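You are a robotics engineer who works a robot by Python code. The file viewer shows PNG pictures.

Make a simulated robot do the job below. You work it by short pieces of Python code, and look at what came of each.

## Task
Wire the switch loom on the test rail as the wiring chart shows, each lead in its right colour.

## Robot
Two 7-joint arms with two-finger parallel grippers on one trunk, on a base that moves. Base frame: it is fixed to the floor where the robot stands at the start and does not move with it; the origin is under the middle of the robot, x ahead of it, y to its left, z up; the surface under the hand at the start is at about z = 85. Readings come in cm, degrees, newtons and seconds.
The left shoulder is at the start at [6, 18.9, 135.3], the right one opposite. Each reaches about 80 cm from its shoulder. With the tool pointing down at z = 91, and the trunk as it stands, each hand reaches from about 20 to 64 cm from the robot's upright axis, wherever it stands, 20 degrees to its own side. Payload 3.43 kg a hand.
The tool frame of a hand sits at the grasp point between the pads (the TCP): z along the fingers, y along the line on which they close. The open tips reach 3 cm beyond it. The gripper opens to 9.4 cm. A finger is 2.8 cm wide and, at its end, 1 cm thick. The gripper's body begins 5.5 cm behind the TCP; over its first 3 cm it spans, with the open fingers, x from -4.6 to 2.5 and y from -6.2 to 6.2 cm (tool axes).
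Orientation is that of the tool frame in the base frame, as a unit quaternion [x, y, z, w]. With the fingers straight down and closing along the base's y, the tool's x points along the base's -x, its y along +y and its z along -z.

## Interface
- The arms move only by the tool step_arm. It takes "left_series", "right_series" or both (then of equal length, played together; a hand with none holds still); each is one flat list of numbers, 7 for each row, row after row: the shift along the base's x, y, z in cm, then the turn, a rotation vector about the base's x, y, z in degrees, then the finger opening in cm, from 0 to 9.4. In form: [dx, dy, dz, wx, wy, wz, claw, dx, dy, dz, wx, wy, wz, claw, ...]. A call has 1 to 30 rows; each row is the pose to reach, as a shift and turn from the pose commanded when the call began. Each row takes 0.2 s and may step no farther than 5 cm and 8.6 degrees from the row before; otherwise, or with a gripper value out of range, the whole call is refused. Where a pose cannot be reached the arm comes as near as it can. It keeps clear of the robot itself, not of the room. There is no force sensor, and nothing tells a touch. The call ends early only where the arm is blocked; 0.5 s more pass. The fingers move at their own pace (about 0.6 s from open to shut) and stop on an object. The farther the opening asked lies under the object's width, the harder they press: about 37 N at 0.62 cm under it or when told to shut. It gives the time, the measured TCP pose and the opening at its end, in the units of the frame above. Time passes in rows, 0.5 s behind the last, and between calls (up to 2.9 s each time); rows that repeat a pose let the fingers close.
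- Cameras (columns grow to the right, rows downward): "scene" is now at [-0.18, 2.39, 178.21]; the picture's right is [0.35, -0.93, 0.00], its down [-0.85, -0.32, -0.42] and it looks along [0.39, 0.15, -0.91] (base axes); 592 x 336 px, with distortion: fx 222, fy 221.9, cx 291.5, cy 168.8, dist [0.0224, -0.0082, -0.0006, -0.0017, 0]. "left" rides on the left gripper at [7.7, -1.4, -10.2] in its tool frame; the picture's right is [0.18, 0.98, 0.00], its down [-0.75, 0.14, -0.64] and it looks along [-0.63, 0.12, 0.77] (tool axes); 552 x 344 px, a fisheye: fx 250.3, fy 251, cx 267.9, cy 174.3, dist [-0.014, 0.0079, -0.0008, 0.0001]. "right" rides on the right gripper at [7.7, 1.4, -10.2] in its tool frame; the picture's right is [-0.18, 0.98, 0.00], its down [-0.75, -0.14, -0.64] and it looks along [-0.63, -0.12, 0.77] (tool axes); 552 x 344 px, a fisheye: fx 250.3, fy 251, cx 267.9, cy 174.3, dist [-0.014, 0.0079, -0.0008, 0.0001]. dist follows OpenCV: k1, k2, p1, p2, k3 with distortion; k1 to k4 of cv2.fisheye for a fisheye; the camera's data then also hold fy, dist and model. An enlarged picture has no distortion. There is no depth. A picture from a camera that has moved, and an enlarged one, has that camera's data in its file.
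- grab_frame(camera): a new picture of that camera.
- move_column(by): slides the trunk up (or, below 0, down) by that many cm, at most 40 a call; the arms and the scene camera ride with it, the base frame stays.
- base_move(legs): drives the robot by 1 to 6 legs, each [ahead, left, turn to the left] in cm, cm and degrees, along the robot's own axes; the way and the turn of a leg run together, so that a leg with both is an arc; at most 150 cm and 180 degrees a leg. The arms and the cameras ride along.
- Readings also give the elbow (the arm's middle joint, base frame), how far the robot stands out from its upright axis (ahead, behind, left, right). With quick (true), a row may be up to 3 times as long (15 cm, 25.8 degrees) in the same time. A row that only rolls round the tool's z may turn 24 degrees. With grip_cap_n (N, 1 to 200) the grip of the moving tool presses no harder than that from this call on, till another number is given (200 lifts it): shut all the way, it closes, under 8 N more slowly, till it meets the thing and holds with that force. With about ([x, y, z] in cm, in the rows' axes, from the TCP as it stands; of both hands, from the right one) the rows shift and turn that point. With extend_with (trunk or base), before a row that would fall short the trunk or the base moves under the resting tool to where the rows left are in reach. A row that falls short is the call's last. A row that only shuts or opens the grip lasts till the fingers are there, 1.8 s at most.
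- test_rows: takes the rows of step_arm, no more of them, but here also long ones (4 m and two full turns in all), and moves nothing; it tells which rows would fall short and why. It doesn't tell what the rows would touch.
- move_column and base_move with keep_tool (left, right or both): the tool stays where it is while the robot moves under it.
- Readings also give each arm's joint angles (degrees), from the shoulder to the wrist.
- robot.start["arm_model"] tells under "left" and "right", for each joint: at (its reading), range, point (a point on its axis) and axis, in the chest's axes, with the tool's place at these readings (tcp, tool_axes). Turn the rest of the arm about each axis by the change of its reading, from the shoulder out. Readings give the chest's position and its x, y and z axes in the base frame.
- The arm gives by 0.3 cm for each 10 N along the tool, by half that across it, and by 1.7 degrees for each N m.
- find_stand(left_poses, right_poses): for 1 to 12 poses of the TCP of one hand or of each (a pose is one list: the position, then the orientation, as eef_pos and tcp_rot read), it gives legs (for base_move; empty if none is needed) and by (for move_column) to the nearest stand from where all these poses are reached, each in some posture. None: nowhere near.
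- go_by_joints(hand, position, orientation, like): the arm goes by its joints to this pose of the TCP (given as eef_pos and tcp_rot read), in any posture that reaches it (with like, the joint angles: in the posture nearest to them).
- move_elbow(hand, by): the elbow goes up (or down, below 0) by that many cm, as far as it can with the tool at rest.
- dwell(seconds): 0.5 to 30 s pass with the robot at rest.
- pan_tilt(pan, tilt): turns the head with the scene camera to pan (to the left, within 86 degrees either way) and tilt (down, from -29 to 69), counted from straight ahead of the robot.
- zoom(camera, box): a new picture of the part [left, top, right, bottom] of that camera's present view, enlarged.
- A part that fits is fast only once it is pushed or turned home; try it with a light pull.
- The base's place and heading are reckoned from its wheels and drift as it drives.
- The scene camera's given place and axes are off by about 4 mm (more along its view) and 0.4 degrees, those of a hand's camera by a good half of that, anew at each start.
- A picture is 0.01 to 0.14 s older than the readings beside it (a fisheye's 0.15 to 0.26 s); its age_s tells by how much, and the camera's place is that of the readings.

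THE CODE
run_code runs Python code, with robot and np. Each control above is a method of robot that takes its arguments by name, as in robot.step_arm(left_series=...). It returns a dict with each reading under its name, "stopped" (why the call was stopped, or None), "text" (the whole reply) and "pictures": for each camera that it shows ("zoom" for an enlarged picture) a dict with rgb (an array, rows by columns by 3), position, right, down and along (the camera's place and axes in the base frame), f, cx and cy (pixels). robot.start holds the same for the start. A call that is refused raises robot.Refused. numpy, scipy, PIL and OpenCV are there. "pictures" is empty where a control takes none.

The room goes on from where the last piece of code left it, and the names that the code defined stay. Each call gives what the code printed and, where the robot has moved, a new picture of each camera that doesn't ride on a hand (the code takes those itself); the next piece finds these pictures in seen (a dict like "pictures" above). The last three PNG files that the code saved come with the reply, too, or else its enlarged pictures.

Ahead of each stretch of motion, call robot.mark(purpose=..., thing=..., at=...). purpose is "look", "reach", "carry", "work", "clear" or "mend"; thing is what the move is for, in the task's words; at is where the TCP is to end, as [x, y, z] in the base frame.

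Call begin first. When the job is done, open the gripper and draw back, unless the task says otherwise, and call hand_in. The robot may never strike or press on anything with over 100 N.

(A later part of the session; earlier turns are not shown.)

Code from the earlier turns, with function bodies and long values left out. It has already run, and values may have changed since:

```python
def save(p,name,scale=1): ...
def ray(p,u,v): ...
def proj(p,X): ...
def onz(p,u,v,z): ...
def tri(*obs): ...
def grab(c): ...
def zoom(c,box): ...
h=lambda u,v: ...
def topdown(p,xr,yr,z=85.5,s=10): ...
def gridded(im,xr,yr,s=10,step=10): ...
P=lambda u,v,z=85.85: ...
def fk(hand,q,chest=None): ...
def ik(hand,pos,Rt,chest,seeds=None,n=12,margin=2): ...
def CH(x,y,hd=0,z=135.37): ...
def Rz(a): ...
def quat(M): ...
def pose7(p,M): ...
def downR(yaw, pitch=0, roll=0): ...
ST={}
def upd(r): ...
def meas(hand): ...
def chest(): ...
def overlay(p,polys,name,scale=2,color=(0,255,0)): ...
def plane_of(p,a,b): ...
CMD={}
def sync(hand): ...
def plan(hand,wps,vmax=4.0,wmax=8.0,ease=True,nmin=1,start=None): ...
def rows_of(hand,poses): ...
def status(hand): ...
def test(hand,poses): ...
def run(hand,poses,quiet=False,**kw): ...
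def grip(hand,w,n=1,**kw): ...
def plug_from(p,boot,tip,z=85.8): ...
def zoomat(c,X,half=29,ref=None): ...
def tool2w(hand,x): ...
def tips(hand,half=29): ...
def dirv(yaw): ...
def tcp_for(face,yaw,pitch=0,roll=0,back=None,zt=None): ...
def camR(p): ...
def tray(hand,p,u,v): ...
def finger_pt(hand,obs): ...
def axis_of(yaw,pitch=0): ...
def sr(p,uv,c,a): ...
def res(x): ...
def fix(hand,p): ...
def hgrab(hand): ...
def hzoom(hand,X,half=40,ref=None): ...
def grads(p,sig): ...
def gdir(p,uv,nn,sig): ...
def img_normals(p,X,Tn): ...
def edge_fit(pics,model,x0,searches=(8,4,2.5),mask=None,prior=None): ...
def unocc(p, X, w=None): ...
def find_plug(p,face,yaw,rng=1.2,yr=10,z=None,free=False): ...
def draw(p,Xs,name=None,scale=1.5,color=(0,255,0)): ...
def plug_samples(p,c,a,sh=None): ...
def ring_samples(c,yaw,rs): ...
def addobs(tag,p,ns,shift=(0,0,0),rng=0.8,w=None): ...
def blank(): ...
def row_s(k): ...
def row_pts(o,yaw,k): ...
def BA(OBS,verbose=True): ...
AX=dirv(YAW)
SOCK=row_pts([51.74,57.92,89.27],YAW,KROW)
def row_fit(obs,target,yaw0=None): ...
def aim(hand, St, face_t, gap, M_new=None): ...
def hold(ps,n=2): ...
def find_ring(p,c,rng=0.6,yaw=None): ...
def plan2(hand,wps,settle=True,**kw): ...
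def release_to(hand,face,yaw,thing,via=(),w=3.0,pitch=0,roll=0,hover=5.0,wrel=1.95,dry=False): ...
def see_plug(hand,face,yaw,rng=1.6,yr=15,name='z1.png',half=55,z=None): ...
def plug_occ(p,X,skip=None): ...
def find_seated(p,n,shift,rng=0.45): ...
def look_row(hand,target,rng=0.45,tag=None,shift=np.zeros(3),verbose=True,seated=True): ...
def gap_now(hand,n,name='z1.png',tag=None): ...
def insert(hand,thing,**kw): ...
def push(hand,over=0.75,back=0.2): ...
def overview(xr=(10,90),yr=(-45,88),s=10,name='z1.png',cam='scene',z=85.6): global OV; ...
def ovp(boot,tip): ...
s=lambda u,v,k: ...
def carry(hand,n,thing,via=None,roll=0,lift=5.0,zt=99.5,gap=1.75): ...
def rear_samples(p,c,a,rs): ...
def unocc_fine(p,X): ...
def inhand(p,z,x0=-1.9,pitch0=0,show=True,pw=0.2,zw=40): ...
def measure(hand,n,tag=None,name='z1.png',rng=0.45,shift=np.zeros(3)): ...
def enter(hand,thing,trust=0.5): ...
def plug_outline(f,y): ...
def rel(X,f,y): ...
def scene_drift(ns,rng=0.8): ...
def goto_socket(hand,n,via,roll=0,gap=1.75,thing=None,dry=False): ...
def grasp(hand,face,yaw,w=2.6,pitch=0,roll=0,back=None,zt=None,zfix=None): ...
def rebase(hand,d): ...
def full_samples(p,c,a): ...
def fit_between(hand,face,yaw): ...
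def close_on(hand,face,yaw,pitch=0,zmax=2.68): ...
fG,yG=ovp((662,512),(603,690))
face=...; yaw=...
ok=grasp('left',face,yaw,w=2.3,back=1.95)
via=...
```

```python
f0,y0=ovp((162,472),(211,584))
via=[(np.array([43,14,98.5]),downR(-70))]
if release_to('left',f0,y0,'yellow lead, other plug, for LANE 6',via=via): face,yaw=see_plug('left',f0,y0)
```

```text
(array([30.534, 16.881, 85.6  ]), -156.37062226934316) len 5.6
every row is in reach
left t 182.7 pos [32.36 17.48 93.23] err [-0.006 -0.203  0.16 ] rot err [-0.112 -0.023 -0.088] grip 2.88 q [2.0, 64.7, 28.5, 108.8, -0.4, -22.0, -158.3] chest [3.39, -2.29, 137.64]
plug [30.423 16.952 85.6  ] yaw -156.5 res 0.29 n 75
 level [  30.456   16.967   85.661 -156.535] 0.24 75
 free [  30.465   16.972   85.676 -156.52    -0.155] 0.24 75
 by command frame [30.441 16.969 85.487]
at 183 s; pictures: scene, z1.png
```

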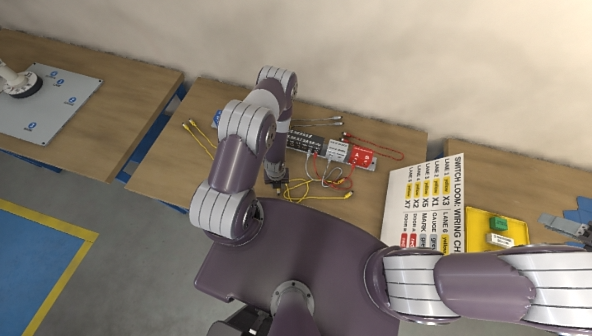

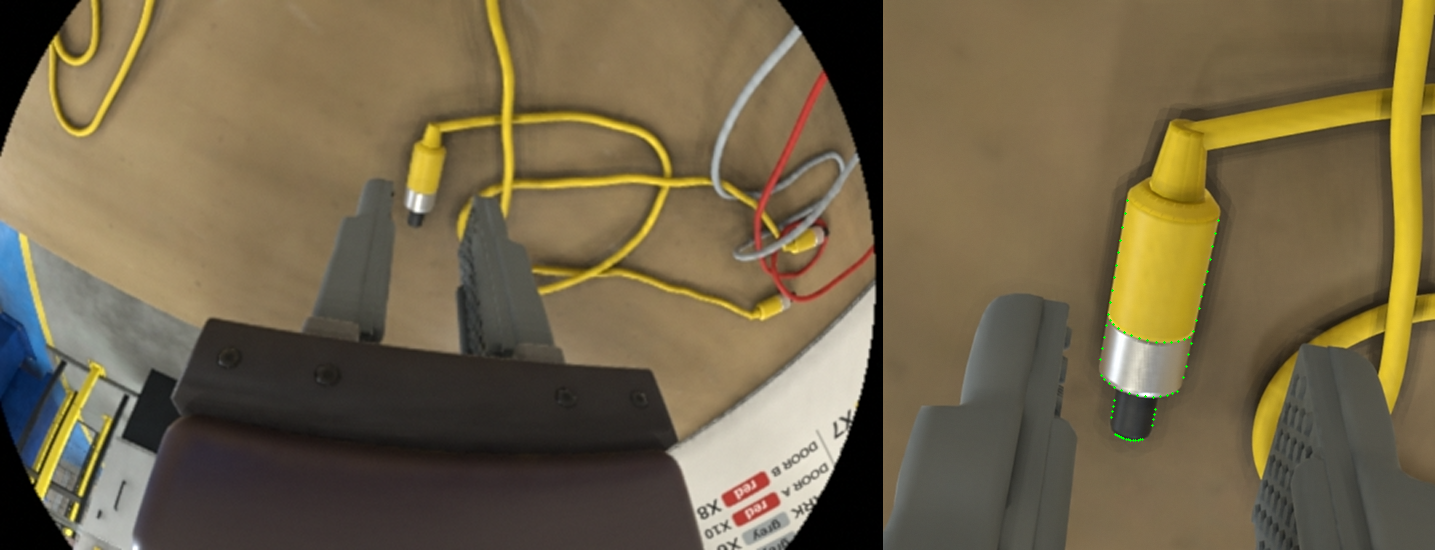

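```python
rebase('left',[0,-0.08,0.14]); face=face+[0,-0.08,0.14]
ok=grasp('left',face,yaw,w=2.2)
if ok:
    p0,M0,_=CMD['left']
    via=[(p0+[0,0.5,5],M0),(np.array([35,27,99.]),downR(-90)),(np.array([42,37,99.5]),downR(-25))]
    if goto_socket('left','L6',via,thing='yellow plug to LANE 6'): measure('left','L6','C_6',rng=0.5)
overview(xr=(16,56),yr=(-20,40),s=18,name='z2.png')
```

```text
plug [30.534 17.042 85.6  ] yaw -156.1 res 0.27 n 53
 before closing: face in tool [-1.994 -0.068  2.538] axis [-1.     0.008  0.002] z at grip 2.564 res 0.28 n 83
left t 184.8 pos [32.31 17.7  88.08] err [0.035 0.015 0.001] rot err [-0.36   0.042 -0.035] grip 1.38 q [2.4, 74.4, 28.4, 99.2, -1.2, -22.1, -158.1] chest [3.39, -2.29, 137.64]
every row is in reach
left t 190.8 pos [49.22 40.53 91.88] err [-0.031  0.106  0.046] rot err [ 0.344  0.011 -0.031] grip 1.35 q [30.4, 84.9, 5.1, 64.8, -0.6, 25.0, -26.4] chest [3.37, -2.08, 137.53]
 skip X1 0.86 50
 drop X2 2.3
 row ['L4', 'L3', 'X3', 'L2', 'X4', 'L1'] res [1.2 0.3 0.1 0.9 0.7 0.1] S [52.934 40.702 89.145  3.708 -0.051] sd [0.002 0.004 0.002]
 socket in tool [-3.719 -0.177  2.584] axis [-1.     0.002  0.002]
 in hand: face x -1.977 y -0.009 z 2.529 yaw -0.44 pitch -0.13 tip [-3.177 -0.033  2.536] res 0.30 n 68
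 pin to hole: along 0.527, across [-0.    -0.145  0.022]
at 191 s; pictures: scene, z1.png, z2.png
```

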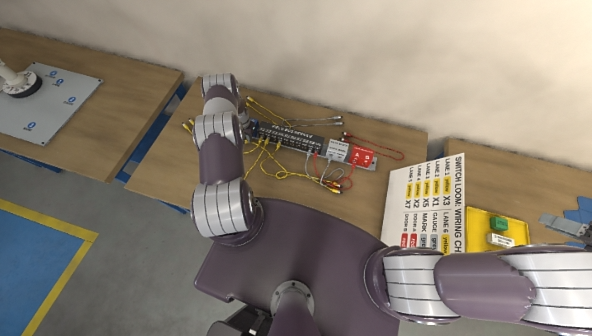

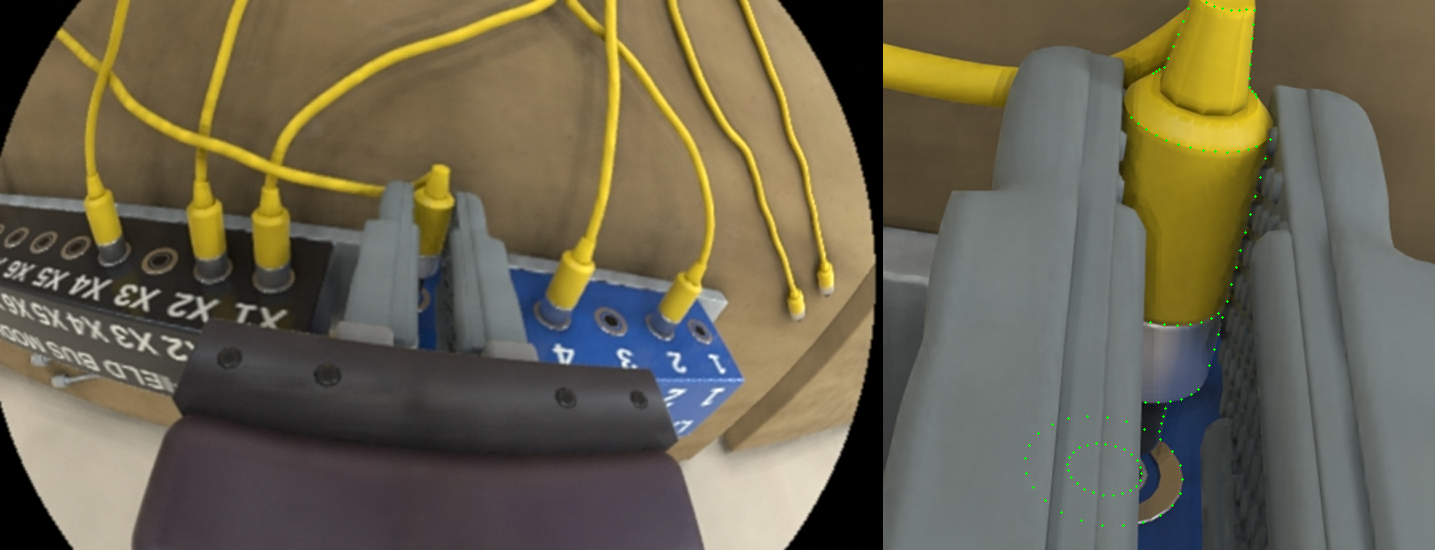

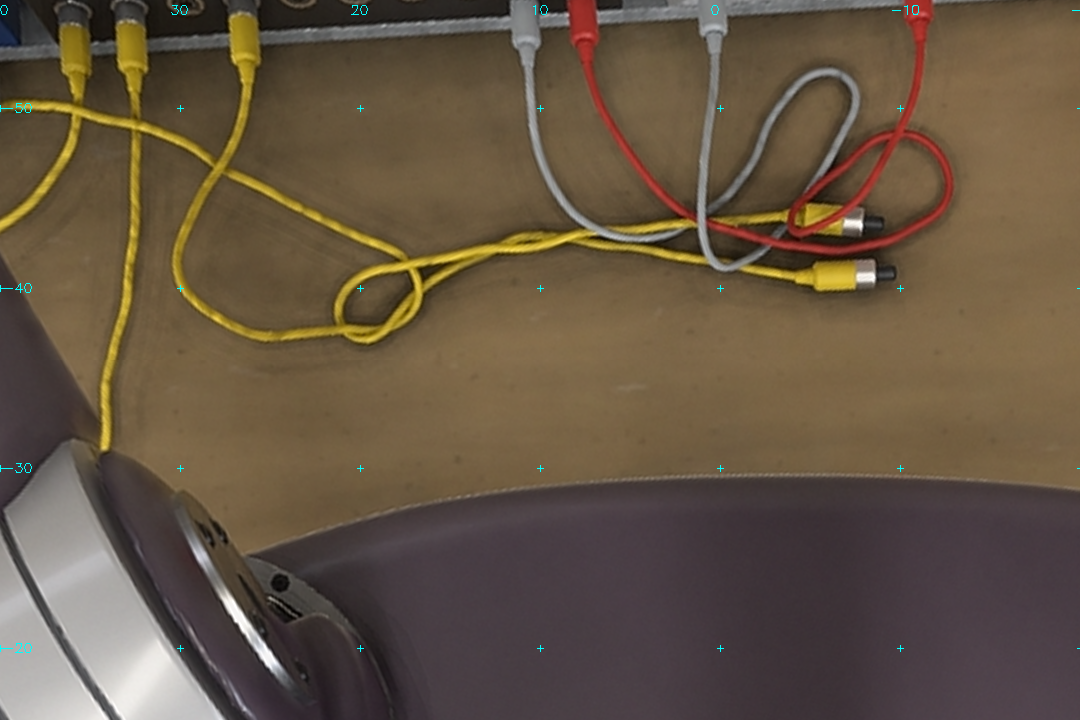

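```python
insert('left','yellow plug into LANE 6')
overview(xr=(30,54),yr=(-18,24),s=26,name='z2.png')
```

```text
lateral [ 0.01  -0.155 -0.022] turn [0. 0. 0.]
 skip X1 0.94 48
 drop X2 2.5
 gap 0.888 across [ 0.     0.007 -0.059] socket in tool [-2.879 -0.017  2.499]
left t 193.9 pos [50.89 40.52 91.85] err [0.105 0.152 0.039] rot err [0.111 0.118 0.084] grip 1.35 q [29.4, 87.7, 3.2, 59.9, 0.0, 29.1, -25.9] chest [3.49, -2.14, 137.47]
 drop L4 2.0
 gap -0.016 across [-0.     0.056 -0.047] socket in tool [-1.976  0.032  2.512]
 SEATED L6
at 194 s; pictures: scene, z1.png, z2.png
```

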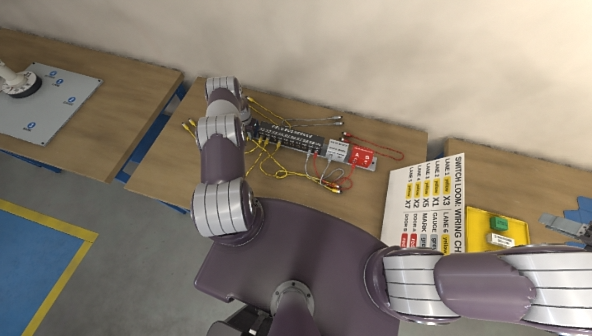

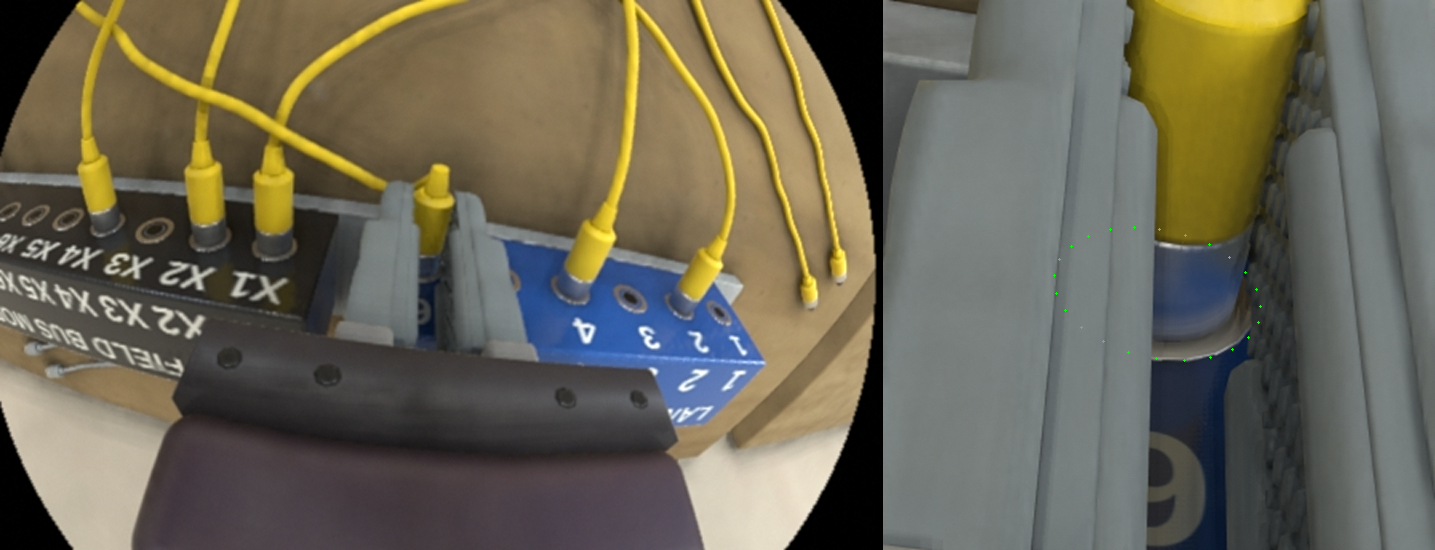

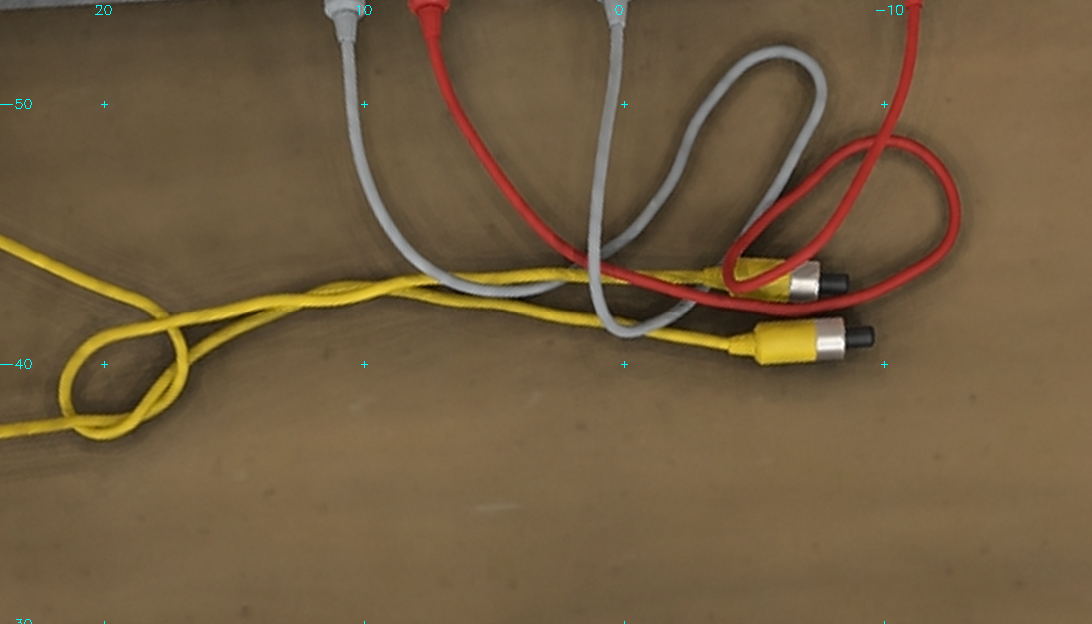

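```python
f0,y0=ovp((728,346),(874,336))
via=[(np.array([44,20,101.]),downR(-35)),(np.array([41.5,2,99.]),downR(-75))]
if release_to('left',f0-2.0*dirv(y0),y0,'yellow lead for X7',via=via,hover=6.5,w=2.0): face,yaw=see_plug('left',f0,y0)
Z=hzoom('left',f0-3*dirv(y0),75); save(Z,'z2.png',1.8)
```

```text
(array([40.994, -8.404, 85.6  ]), -86.08175113593259) len 5.6
every row is in reach
left t 198.3 pos [40.65 -4.28 94.58] err [-0.071  0.133  0.01 ] rot err [ 0.011 -0.324  0.132] grip 1.98 q [-34.1, 67.4, 17.4, 88.0, -1.8, 6.9, -50.4] chest [3.35, -2.34, 137.55]
plug [41.212 -8.404 85.6  ] yaw -86.4 res 0.23 n 50
 level [ 41.21   -8.361  85.671 -86.243] 0.24 50
 free [ 41.211  -8.372  85.655 -86.284   0.103] 0.22 49
 by command frame [41.151 -8.477 85.66 ]
at 198 s; pictures: scene, z1.png, z2.png
```

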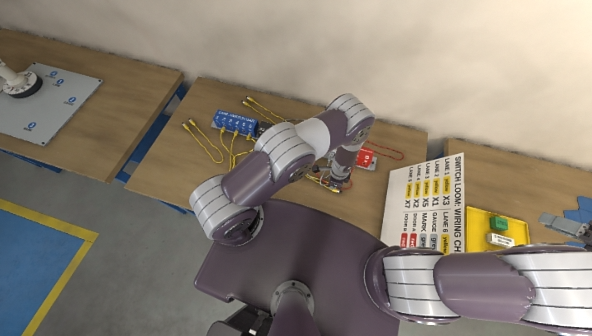

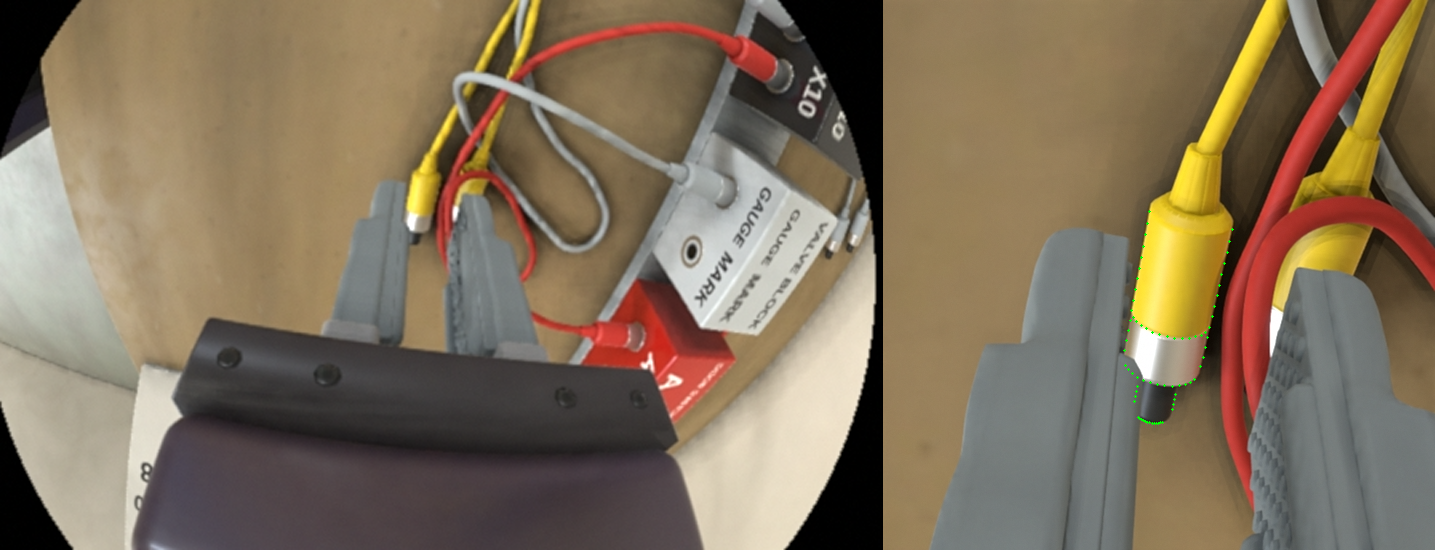

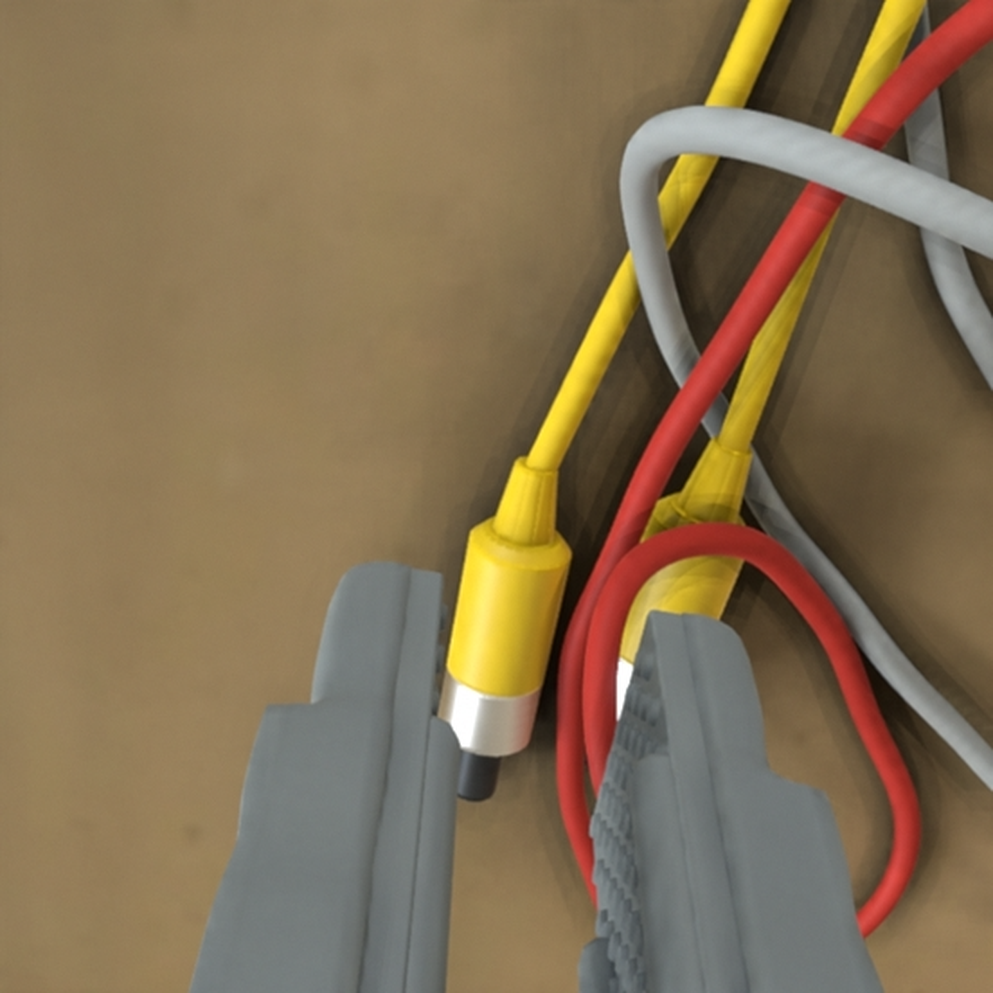

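```python
robot.mark(purpose='reach',thing='yellow plug for X7, to draw it clear',at=[float(v) for v in face+1.75*dirv(yaw)+[0,0,2.5]])
fz=np.array([face[0],face[1],85.62]); side=dirv(yaw+90)
p,M=tcp_for(fz-0.07*side,yaw,back=-1.75,zt=2.5)
ok=run('left',plan2('left',[(p+[0,0,3.0]-0.2*side,M,1.2),(p,M,1.15)],vmax=2.2))
Z=hzoom('left',fz,62); f,y=find_plug(Z,fz,yaw,0.5,5); print((f-Z['T'])@Z['Rt']); draw(Z,[plug_samples(Z,f,dirv(y))[0]],'z1.png',1.6)
```

```text
left t 200.0 pos [ 41.19 -10.25  88.26] err [-0.006 -0.022  0.14 ] rot err [ 0.251 -0.235  0.377] grip 1.17 q [-40.4, 84.0, 12.0, 68.4, -1.3, 15.4, -44.4] chest [3.3, -2.24, 137.47]
plug [40.958 -8.262 85.6  ] yaw -86.2 res 0.35 n 75
[ 1.827 -0.028  2.754]
at 200 s; pictures: scene, z1.png
```

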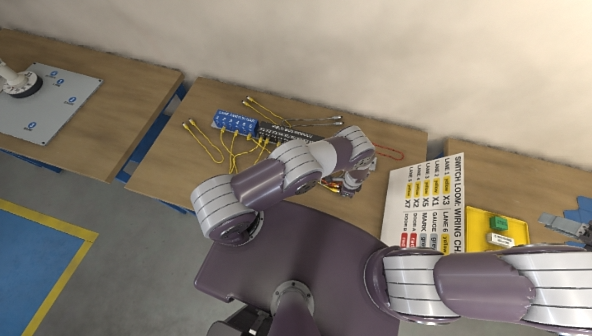

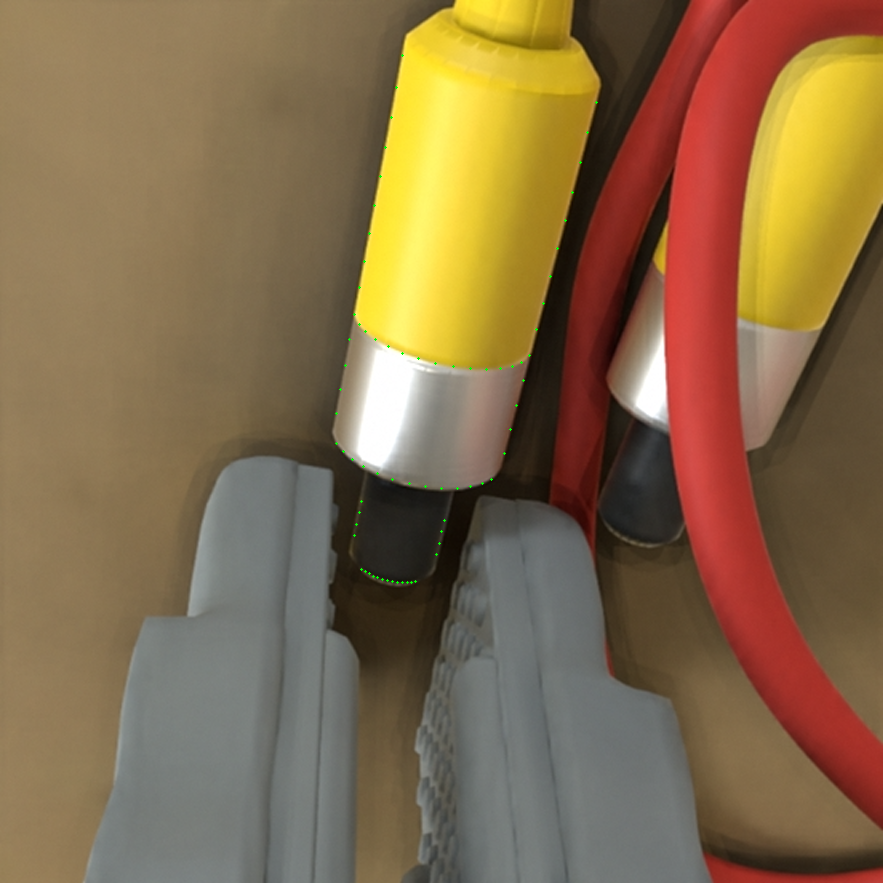

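```python
grip('left',0.0,grip_cap_n=25)
p0,M0,_=CMD['left']
robot.mark(purpose='work',thing='yellow plug for X7, drawn clear',at=[float(v) for v in p0-4.5*side])
if 0.5<ST['left_gripper_width']<0.85:
    pe=p0-4.5*side+[0,0,0.2]
    ps=plan('left',[(p0-0.3*side+[0,0,0.7],M0),(p0-3.8*side+[0,0,0.7],M0),(pe,M0)],vmax=1.6)
    run('left',ps+[(pe,M0,2.5),(pe,M0,2.5),(pe,M0,2.5)])
    f1=fz-4.5*side
    face,yaw2=see_plug('left',f1,yaw,rng=1.0,yr=12.5)
```

```text
left t 200.8 pos [ 41.33 -10.32  88.32] err [ 0.134 -0.092  0.2  ] rot err [ 0.58  -0.386  0.377] grip 0.67 q [-40.6, 84.1, 11.9, 68.3, -2.8, 15.7, -42.9] chest [3.19, -2.3, 137.45]
left t 202.8 pos [ 36.8  -10.33  88.31] err [ 0.095  0.193 -0.01 ] rot err [0.24  0.089 0.215] grip 2.49 q [-44.8, 80.1, 16.1, 74.8, -0.6, 9.1, -40.9] chest [3.3, -2.41, 137.46]
plug [36.855 -7.876 85.6  ] yaw -100.7 res 0.56 n 25
 level [  36.662   -7.824   85.618 -107.904] 0.56 31
 free [  36.637   -7.804   85.648 -108.403   -0.073] 0.6 37
 by command frame [36.622 -8.098 85.599]
at 203 s; pictures: scene, z1.png
```

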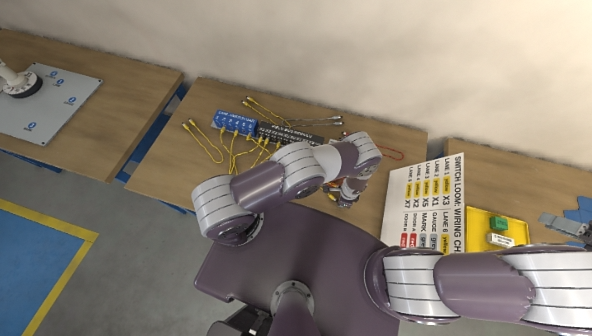

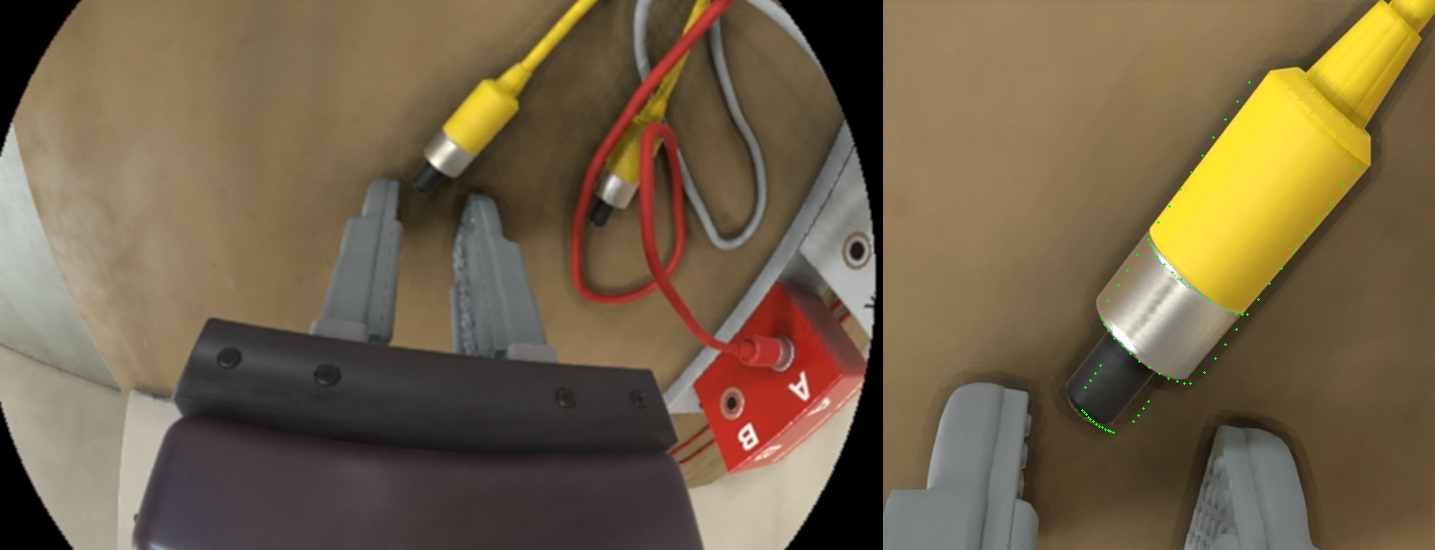

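```python
face,yaw=see_plug('left',[36.5,-7.8,85.6],-117,rng=0.8,yr=10,name='z2.png')
p,M=tcp_for([face[0],face[1],85.6],yaw); p0,M0,_=CMD['left']
robot.mark(purpose='reach',thing='yellow plug for X7',at=[float(v) for v in p])
ok=run('left',plan2('left',[(p0+[0,0.3,1.6],M0,2.6),(p+[0,0,1.9],M,2.6),(p,M,2.6)],vmax=2.2),quiet=True) and close_on('left',face,yaw)
```

```text
plug [36.534 -7.769 85.6  ] yaw -112.7 res 0.50 n 75
 level [  36.518   -7.722   85.707 -112.71 ] 0.59 71
 free [  36.52    -7.738   85.682 -112.855    0.611] 0.29 70
 by command frame [36.478 -7.996 85.689]
plug [36.498 -7.972 85.6  ] yaw -112.5 res 0.35 n 75
 before closing: face in tool [-1.984 -0.019  2.423] axis [-1.     0.005 -0.001] z at grip 2.456 res 0.30 n 113
left t 205.3 pos [37.23 -6.14 88.13] err [-0.02   0.011  0.06 ] rot err [ 0.159 -0.032 -0.037] grip 1.4 q [-39.3, 77.9, 19.4, 78.8, -2.1, 3.8, -71.5] chest [3.3, -2.4, 137.46]
at 205 s; pictures: scene, z2.png
```

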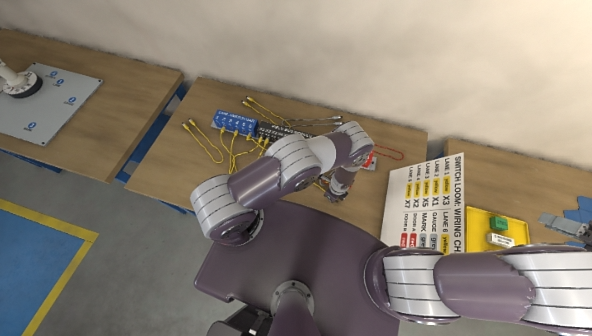

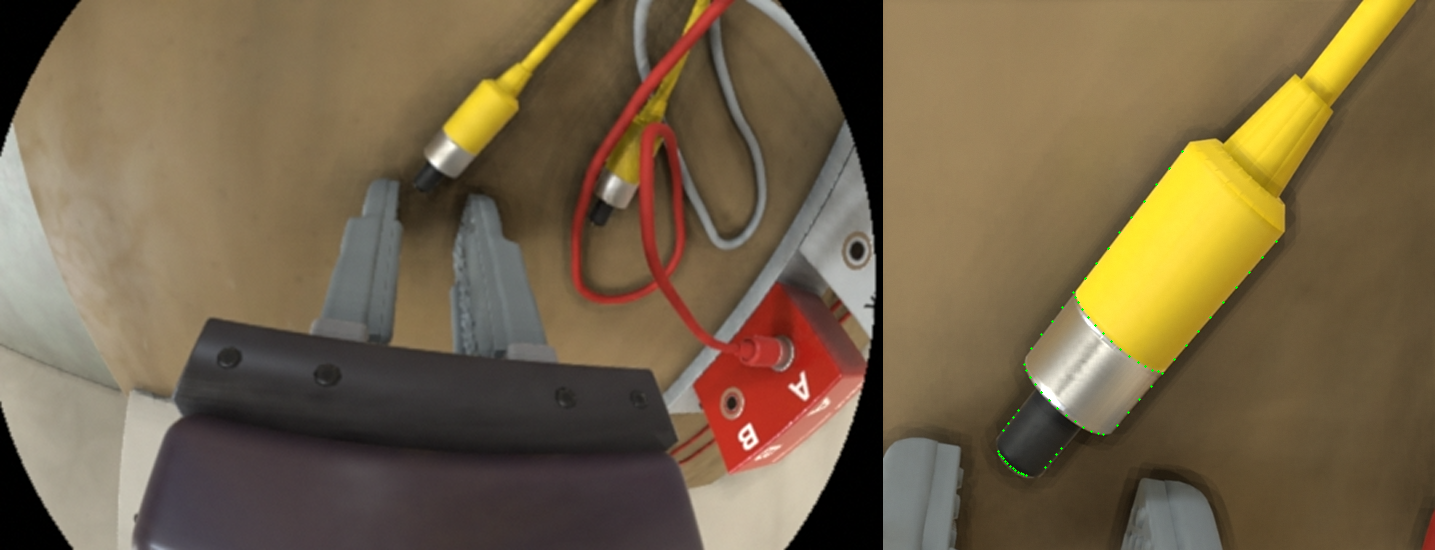

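```python
p0,M0,_=CMD['left']
robot.mark(purpose='carry',thing='yellow plug to LANE 5',at=[float(v) for v in SOCK['L5']-2*AX+[0,0,2.5]])
ps=plan('left',[(p0+[-1,0,3],M0),(np.array([30,0,95.]),downR(-100)),(np.array([29,25,103.]),downR(-45)),(np.array([34,52,108.]),downR(10))],vmax=3.6,wmax=7.5)
if 'every row' in test('left',ps): run('left',ps)
overview(xr=(20,56),yr=(-18,46),s=18,name='z2.png')
```

```text
every row is in reach
left t 210.5 pos [ 33.96  52.03 107.99] err [-0.04  0.03 -0.01] rot err [0.104 0.124 0.212] grip 1.4 q [54.5, 50.5, 14.0, 89.4, -0.4, 26.2, -44.3] chest [3.27, -2.13, 137.4]
at 211 s; pictures: scene, z2.png
```

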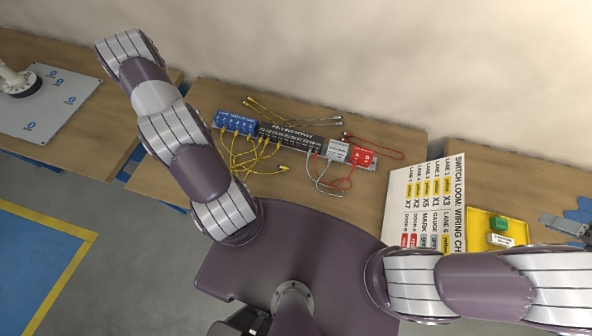

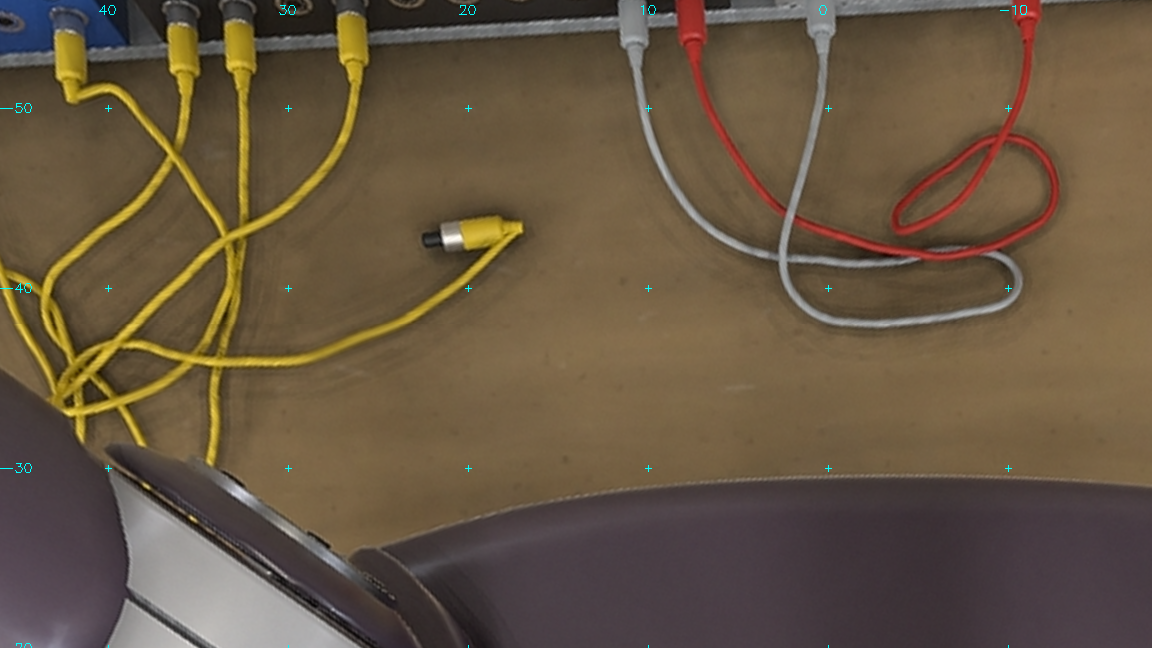

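```python
if goto_socket('left','L5',[(np.array([43,46,101.]),downR(5))],thing='yellow plug to LANE 5'): measure('left','L5','C_7',rng=0.5)
```

```text
every row is in reach
left t 212.9 pos [49.12 43.63 91.72] err [ 0.079 -0.187 -0.006] rot err [0.344 0.011 0.313] grip 1.4 q [33.7, 86.1, 8.3, 55.4, -0.5, 29.9, -29.5] chest [3.4, -2.21, 137.49]
 drop X1 2.3
 drop X2 2.2
 drop L2 2.1
 row ['L3', 'L1', 'X3', 'X4'] res [0.  0.  0.1 0.8] S [52.753 44.055 89.281  3.657 -0.065] sd [0.002 0.003 0.003]
 socket in tool [-3.595 -0.061  2.38 ] axis [-1.    -0.004  0.002]
 in hand: face x -1.986 y -0.013 z 2.394 yaw -0.19 pitch 0.15 tip [-3.186 -0.024  2.386] res 0.40 n 70
 pin to hole: along 0.394, across [ 0.    -0.036 -0.032]
at 213 s; pictures: scene, z1.png
```

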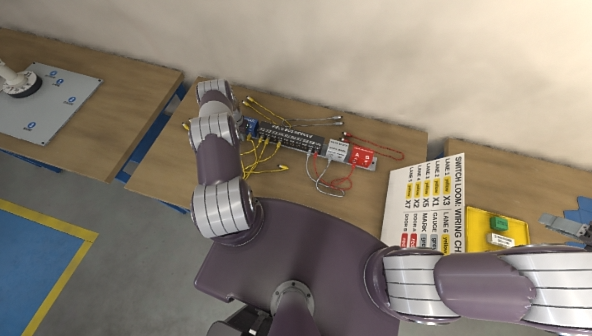

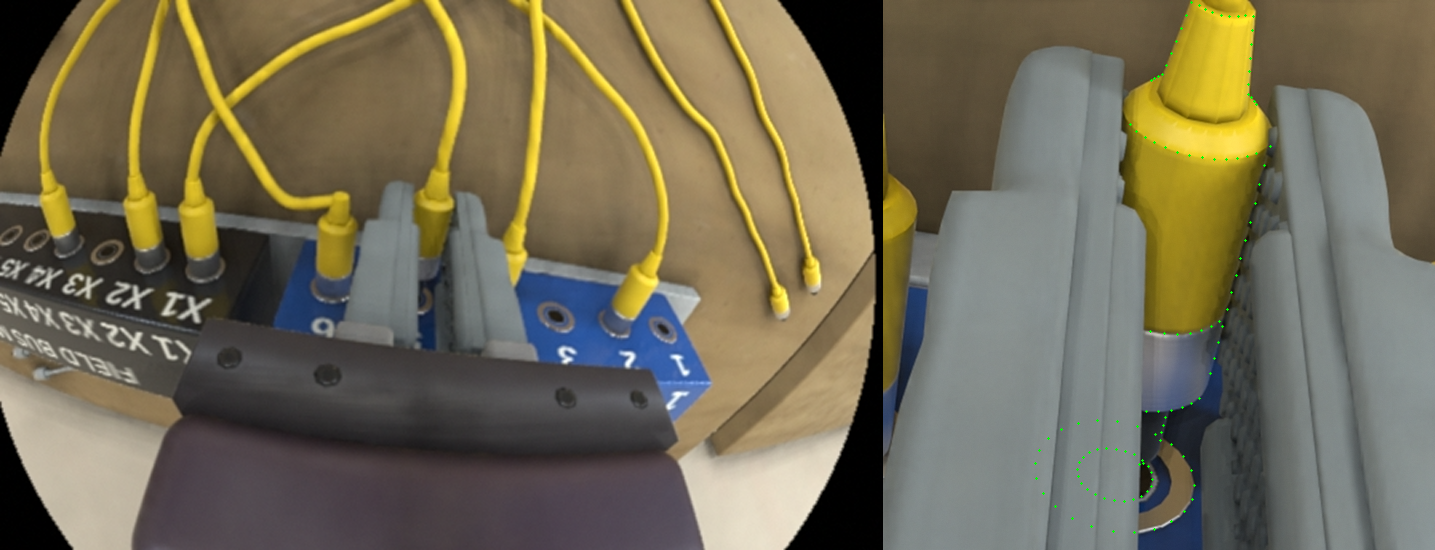

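```python
insert('left','yellow plug into LANE 5')
overview(xr=(28,56),yr=(4,40),s=26,name='z2.png')
```

```text
lateral [ 0.003 -0.042  0.032] turn [0. 0. 0.]
 gap 1.007 across [-0.     0.013 -0.016] socket in tool [-3.008 -0.012  2.398]
left t 215.7 pos [50.72 43.86 91.67] err [ 0.285 -0.002 -0.087] rot err [ 0.347 -0.103  0.199] grip 1.4 q [32.9, 89.1, 6.1, 51.0, -0.4, 33.4, -28.9] chest [3.49, -2.1, 137.37]
 gap 0.012 across [-0.     0.025 -0.006] socket in tool [-2.013  0.006  2.408]
 SEATED L5
at 216 s; pictures: scene, z1.png, z2.png
```

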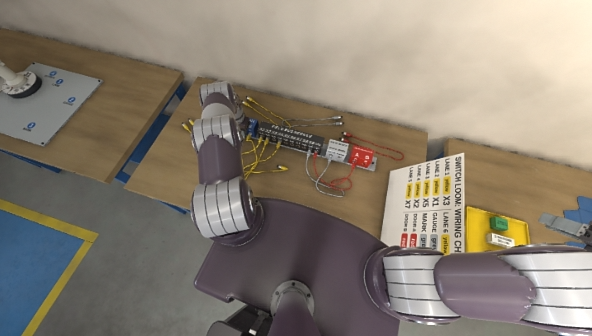

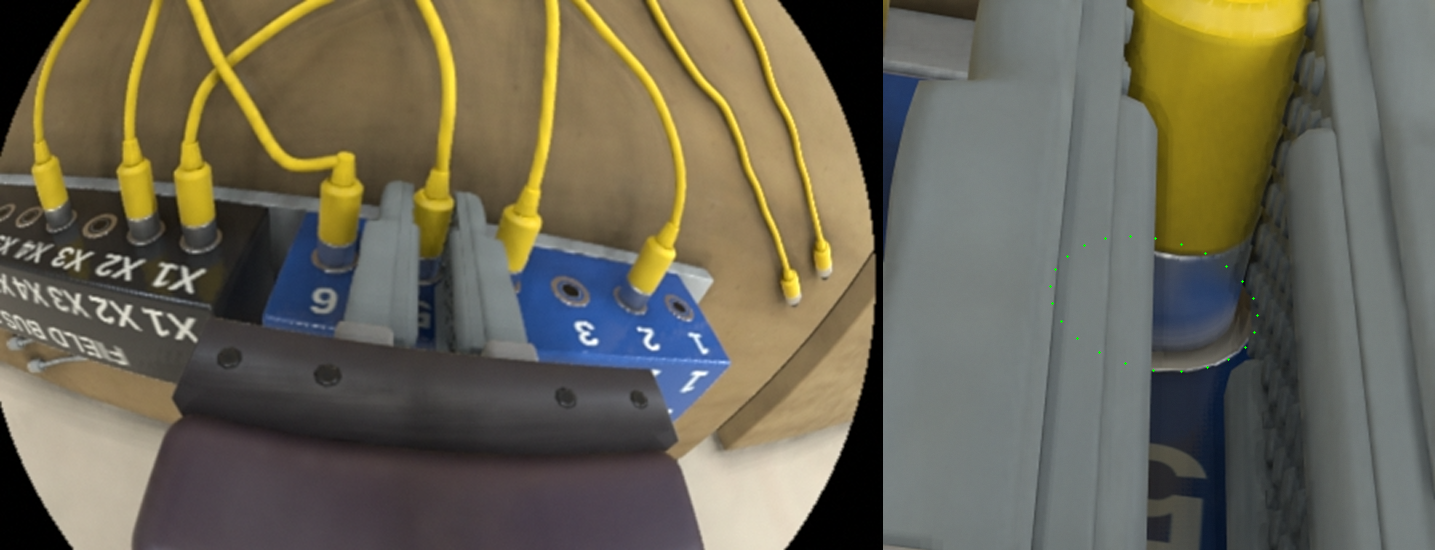

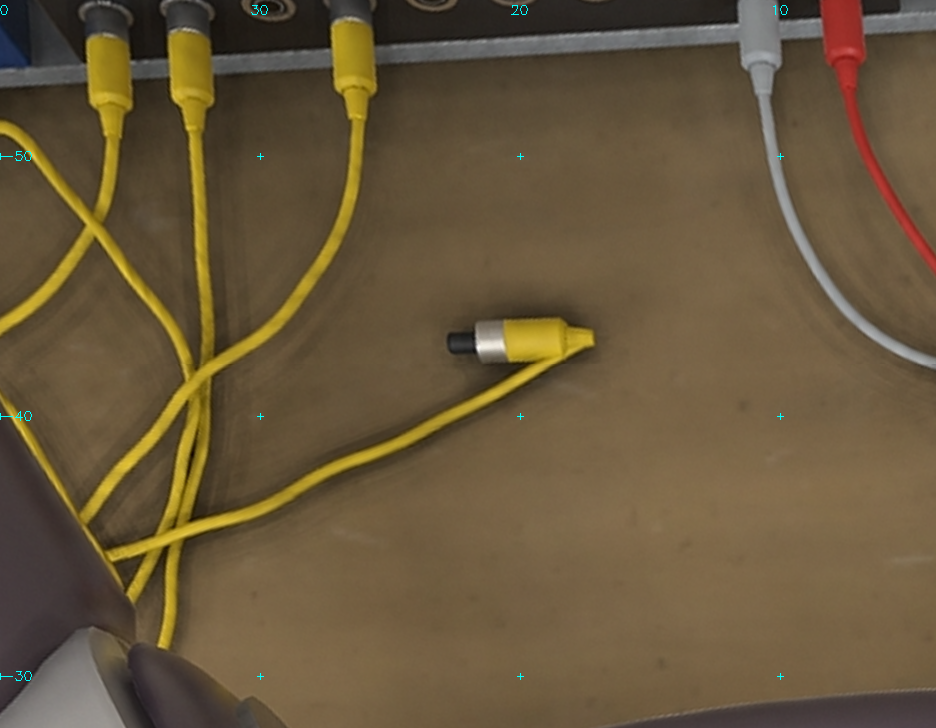

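```python
f0,y0=ovp((593,338),(447,343))
if release_to('left',f0+2.0*dirv(y0),y0,'yellow lead, other plug, for X7',w=2.1): face,yaw=see_plug('left',f0,y0,half=70)
```

```text
(array([42.849, 21.599, 85.6  ]), 91.96141766777035) len 5.6
every row is in reach
left t 219.7 pos [42.97 21.58 93.09] err [ 0.121 -0.019  0.02 ] rot err [-0.008  0.486  0.145] grip 1.98 q [8.0, 64.5, 26.6, 87.8, 1.7, 1.4, 82.1] chest [3.43, -2.23, 137.49]
plug [42.83 21.86 85.6 ] yaw 92.6 res 0.25 n 74
 level [42.827 21.871 85.575 92.441] 0.25 75
 free [42.826 21.878 85.564 92.449  0.12 ] 0.26 75
 by command frame [42.769 21.713 85.625]
at 220 s; pictures: scene, z1.png
```

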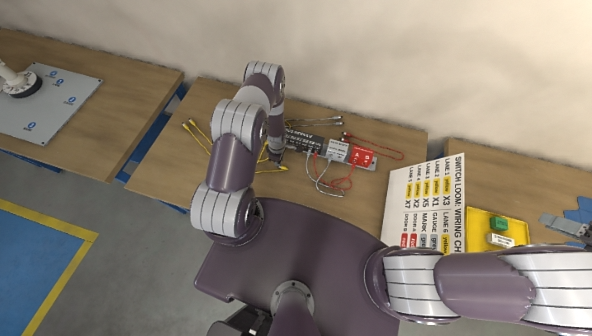

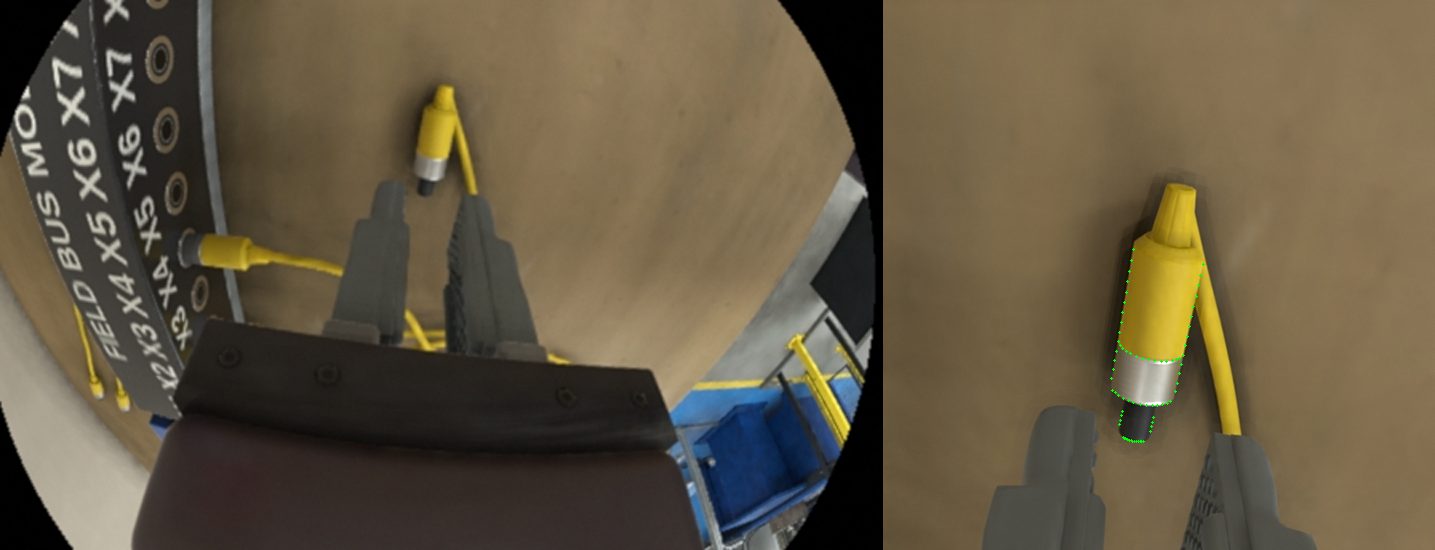

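```python
fz=np.array([face[0],face[1],85.62]); side=dirv(yaw+90)
p,M=tcp_for(fz-0.03*side,yaw,back=-1.68,zt=2.45)
robot.mark(purpose='reach',thing='yellow plug for X7, to swing it open',at=[float(v) for v in p])
ok=run('left',plan2('left',[(p+[0,0,2.2],M,1.25),(p,M,1.2)],vmax=2.2),quiet=True)
Z=hzoom('left',fz,62); f,y=find_plug(Z,fz,yaw,0.5,5); ft=(f-Z['T'])@Z['Rt']; print(ft); draw(Z,[plug_samples(Z,f,dirv(y))[0]],'z2.png',1)
if ok and abs(ft[1])<0.25 and 1.45<ft[0]<2.0:
    grip('left',0.0,grip_cap_n=25)
    if 0.5<ST['left_gripper_width']<0.85:
        Bp=fz-4.4*dirv(yaw); ps=[]
        for k,t in enumerate(np.linspace(0,1,10)[1:]):
            Q=Rz(-62*t); ps.append((Bp+Q@(p-Bp)+t*np.array([-1.2,-0.5,0])+[0,0,0.25 if k<8 else 0.05],Q@M,0.0))
        pe,Me,_=ps[-1]
        robot.mark(purpose='work',thing='yellow plug for X7, swung open',at=[float(v) for v in pe])
        run('left',ps+[(pe,Me,2.5)]*3)
        face,yaw=see_plug('left',Bp+[-1.2,-0.5,0]+4.4*dirv(yaw-62),yaw-62,rng=1.0,yr=25)
```

```text
plug [43.094 21.841 85.6  ] yaw 92.6 res 0.26 n 68
[ 1.62  -0.06   2.313]
left t 222.2 pos [42.76 23.43 88.02] err [ 0.032  0.037 -0.05 ] rot err [-0.01   0.486  0.152] grip 0.64 q [10.9, 74.5, 25.5, 78.9, -0.6, 1.3, 82.1] chest [3.43, -2.23, 137.49]
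left t 224.9 pos [46.97 19.84 87.9 ] err [-0.044 -0.031 -0.22 ] rot err [0.08  0.141 0.05 ] grip 2.47 q [4.4, 78.6, 19.6, 73.9, -0.1, 7.9, 26.0] chest [3.44, -2.26, 137.49]
plug [45.534 19.326 85.6  ] yaw 31.7 res 0.54 n 75
 level [45.578 19.368 85.48  31.605] 0.28 54
 free [45.58  19.367 85.48  31.554  0.058] 0.25 55
 by command frame [45.524 19.249 85.717]
at 225 s; pictures: scene, z2.png, z1.png
```

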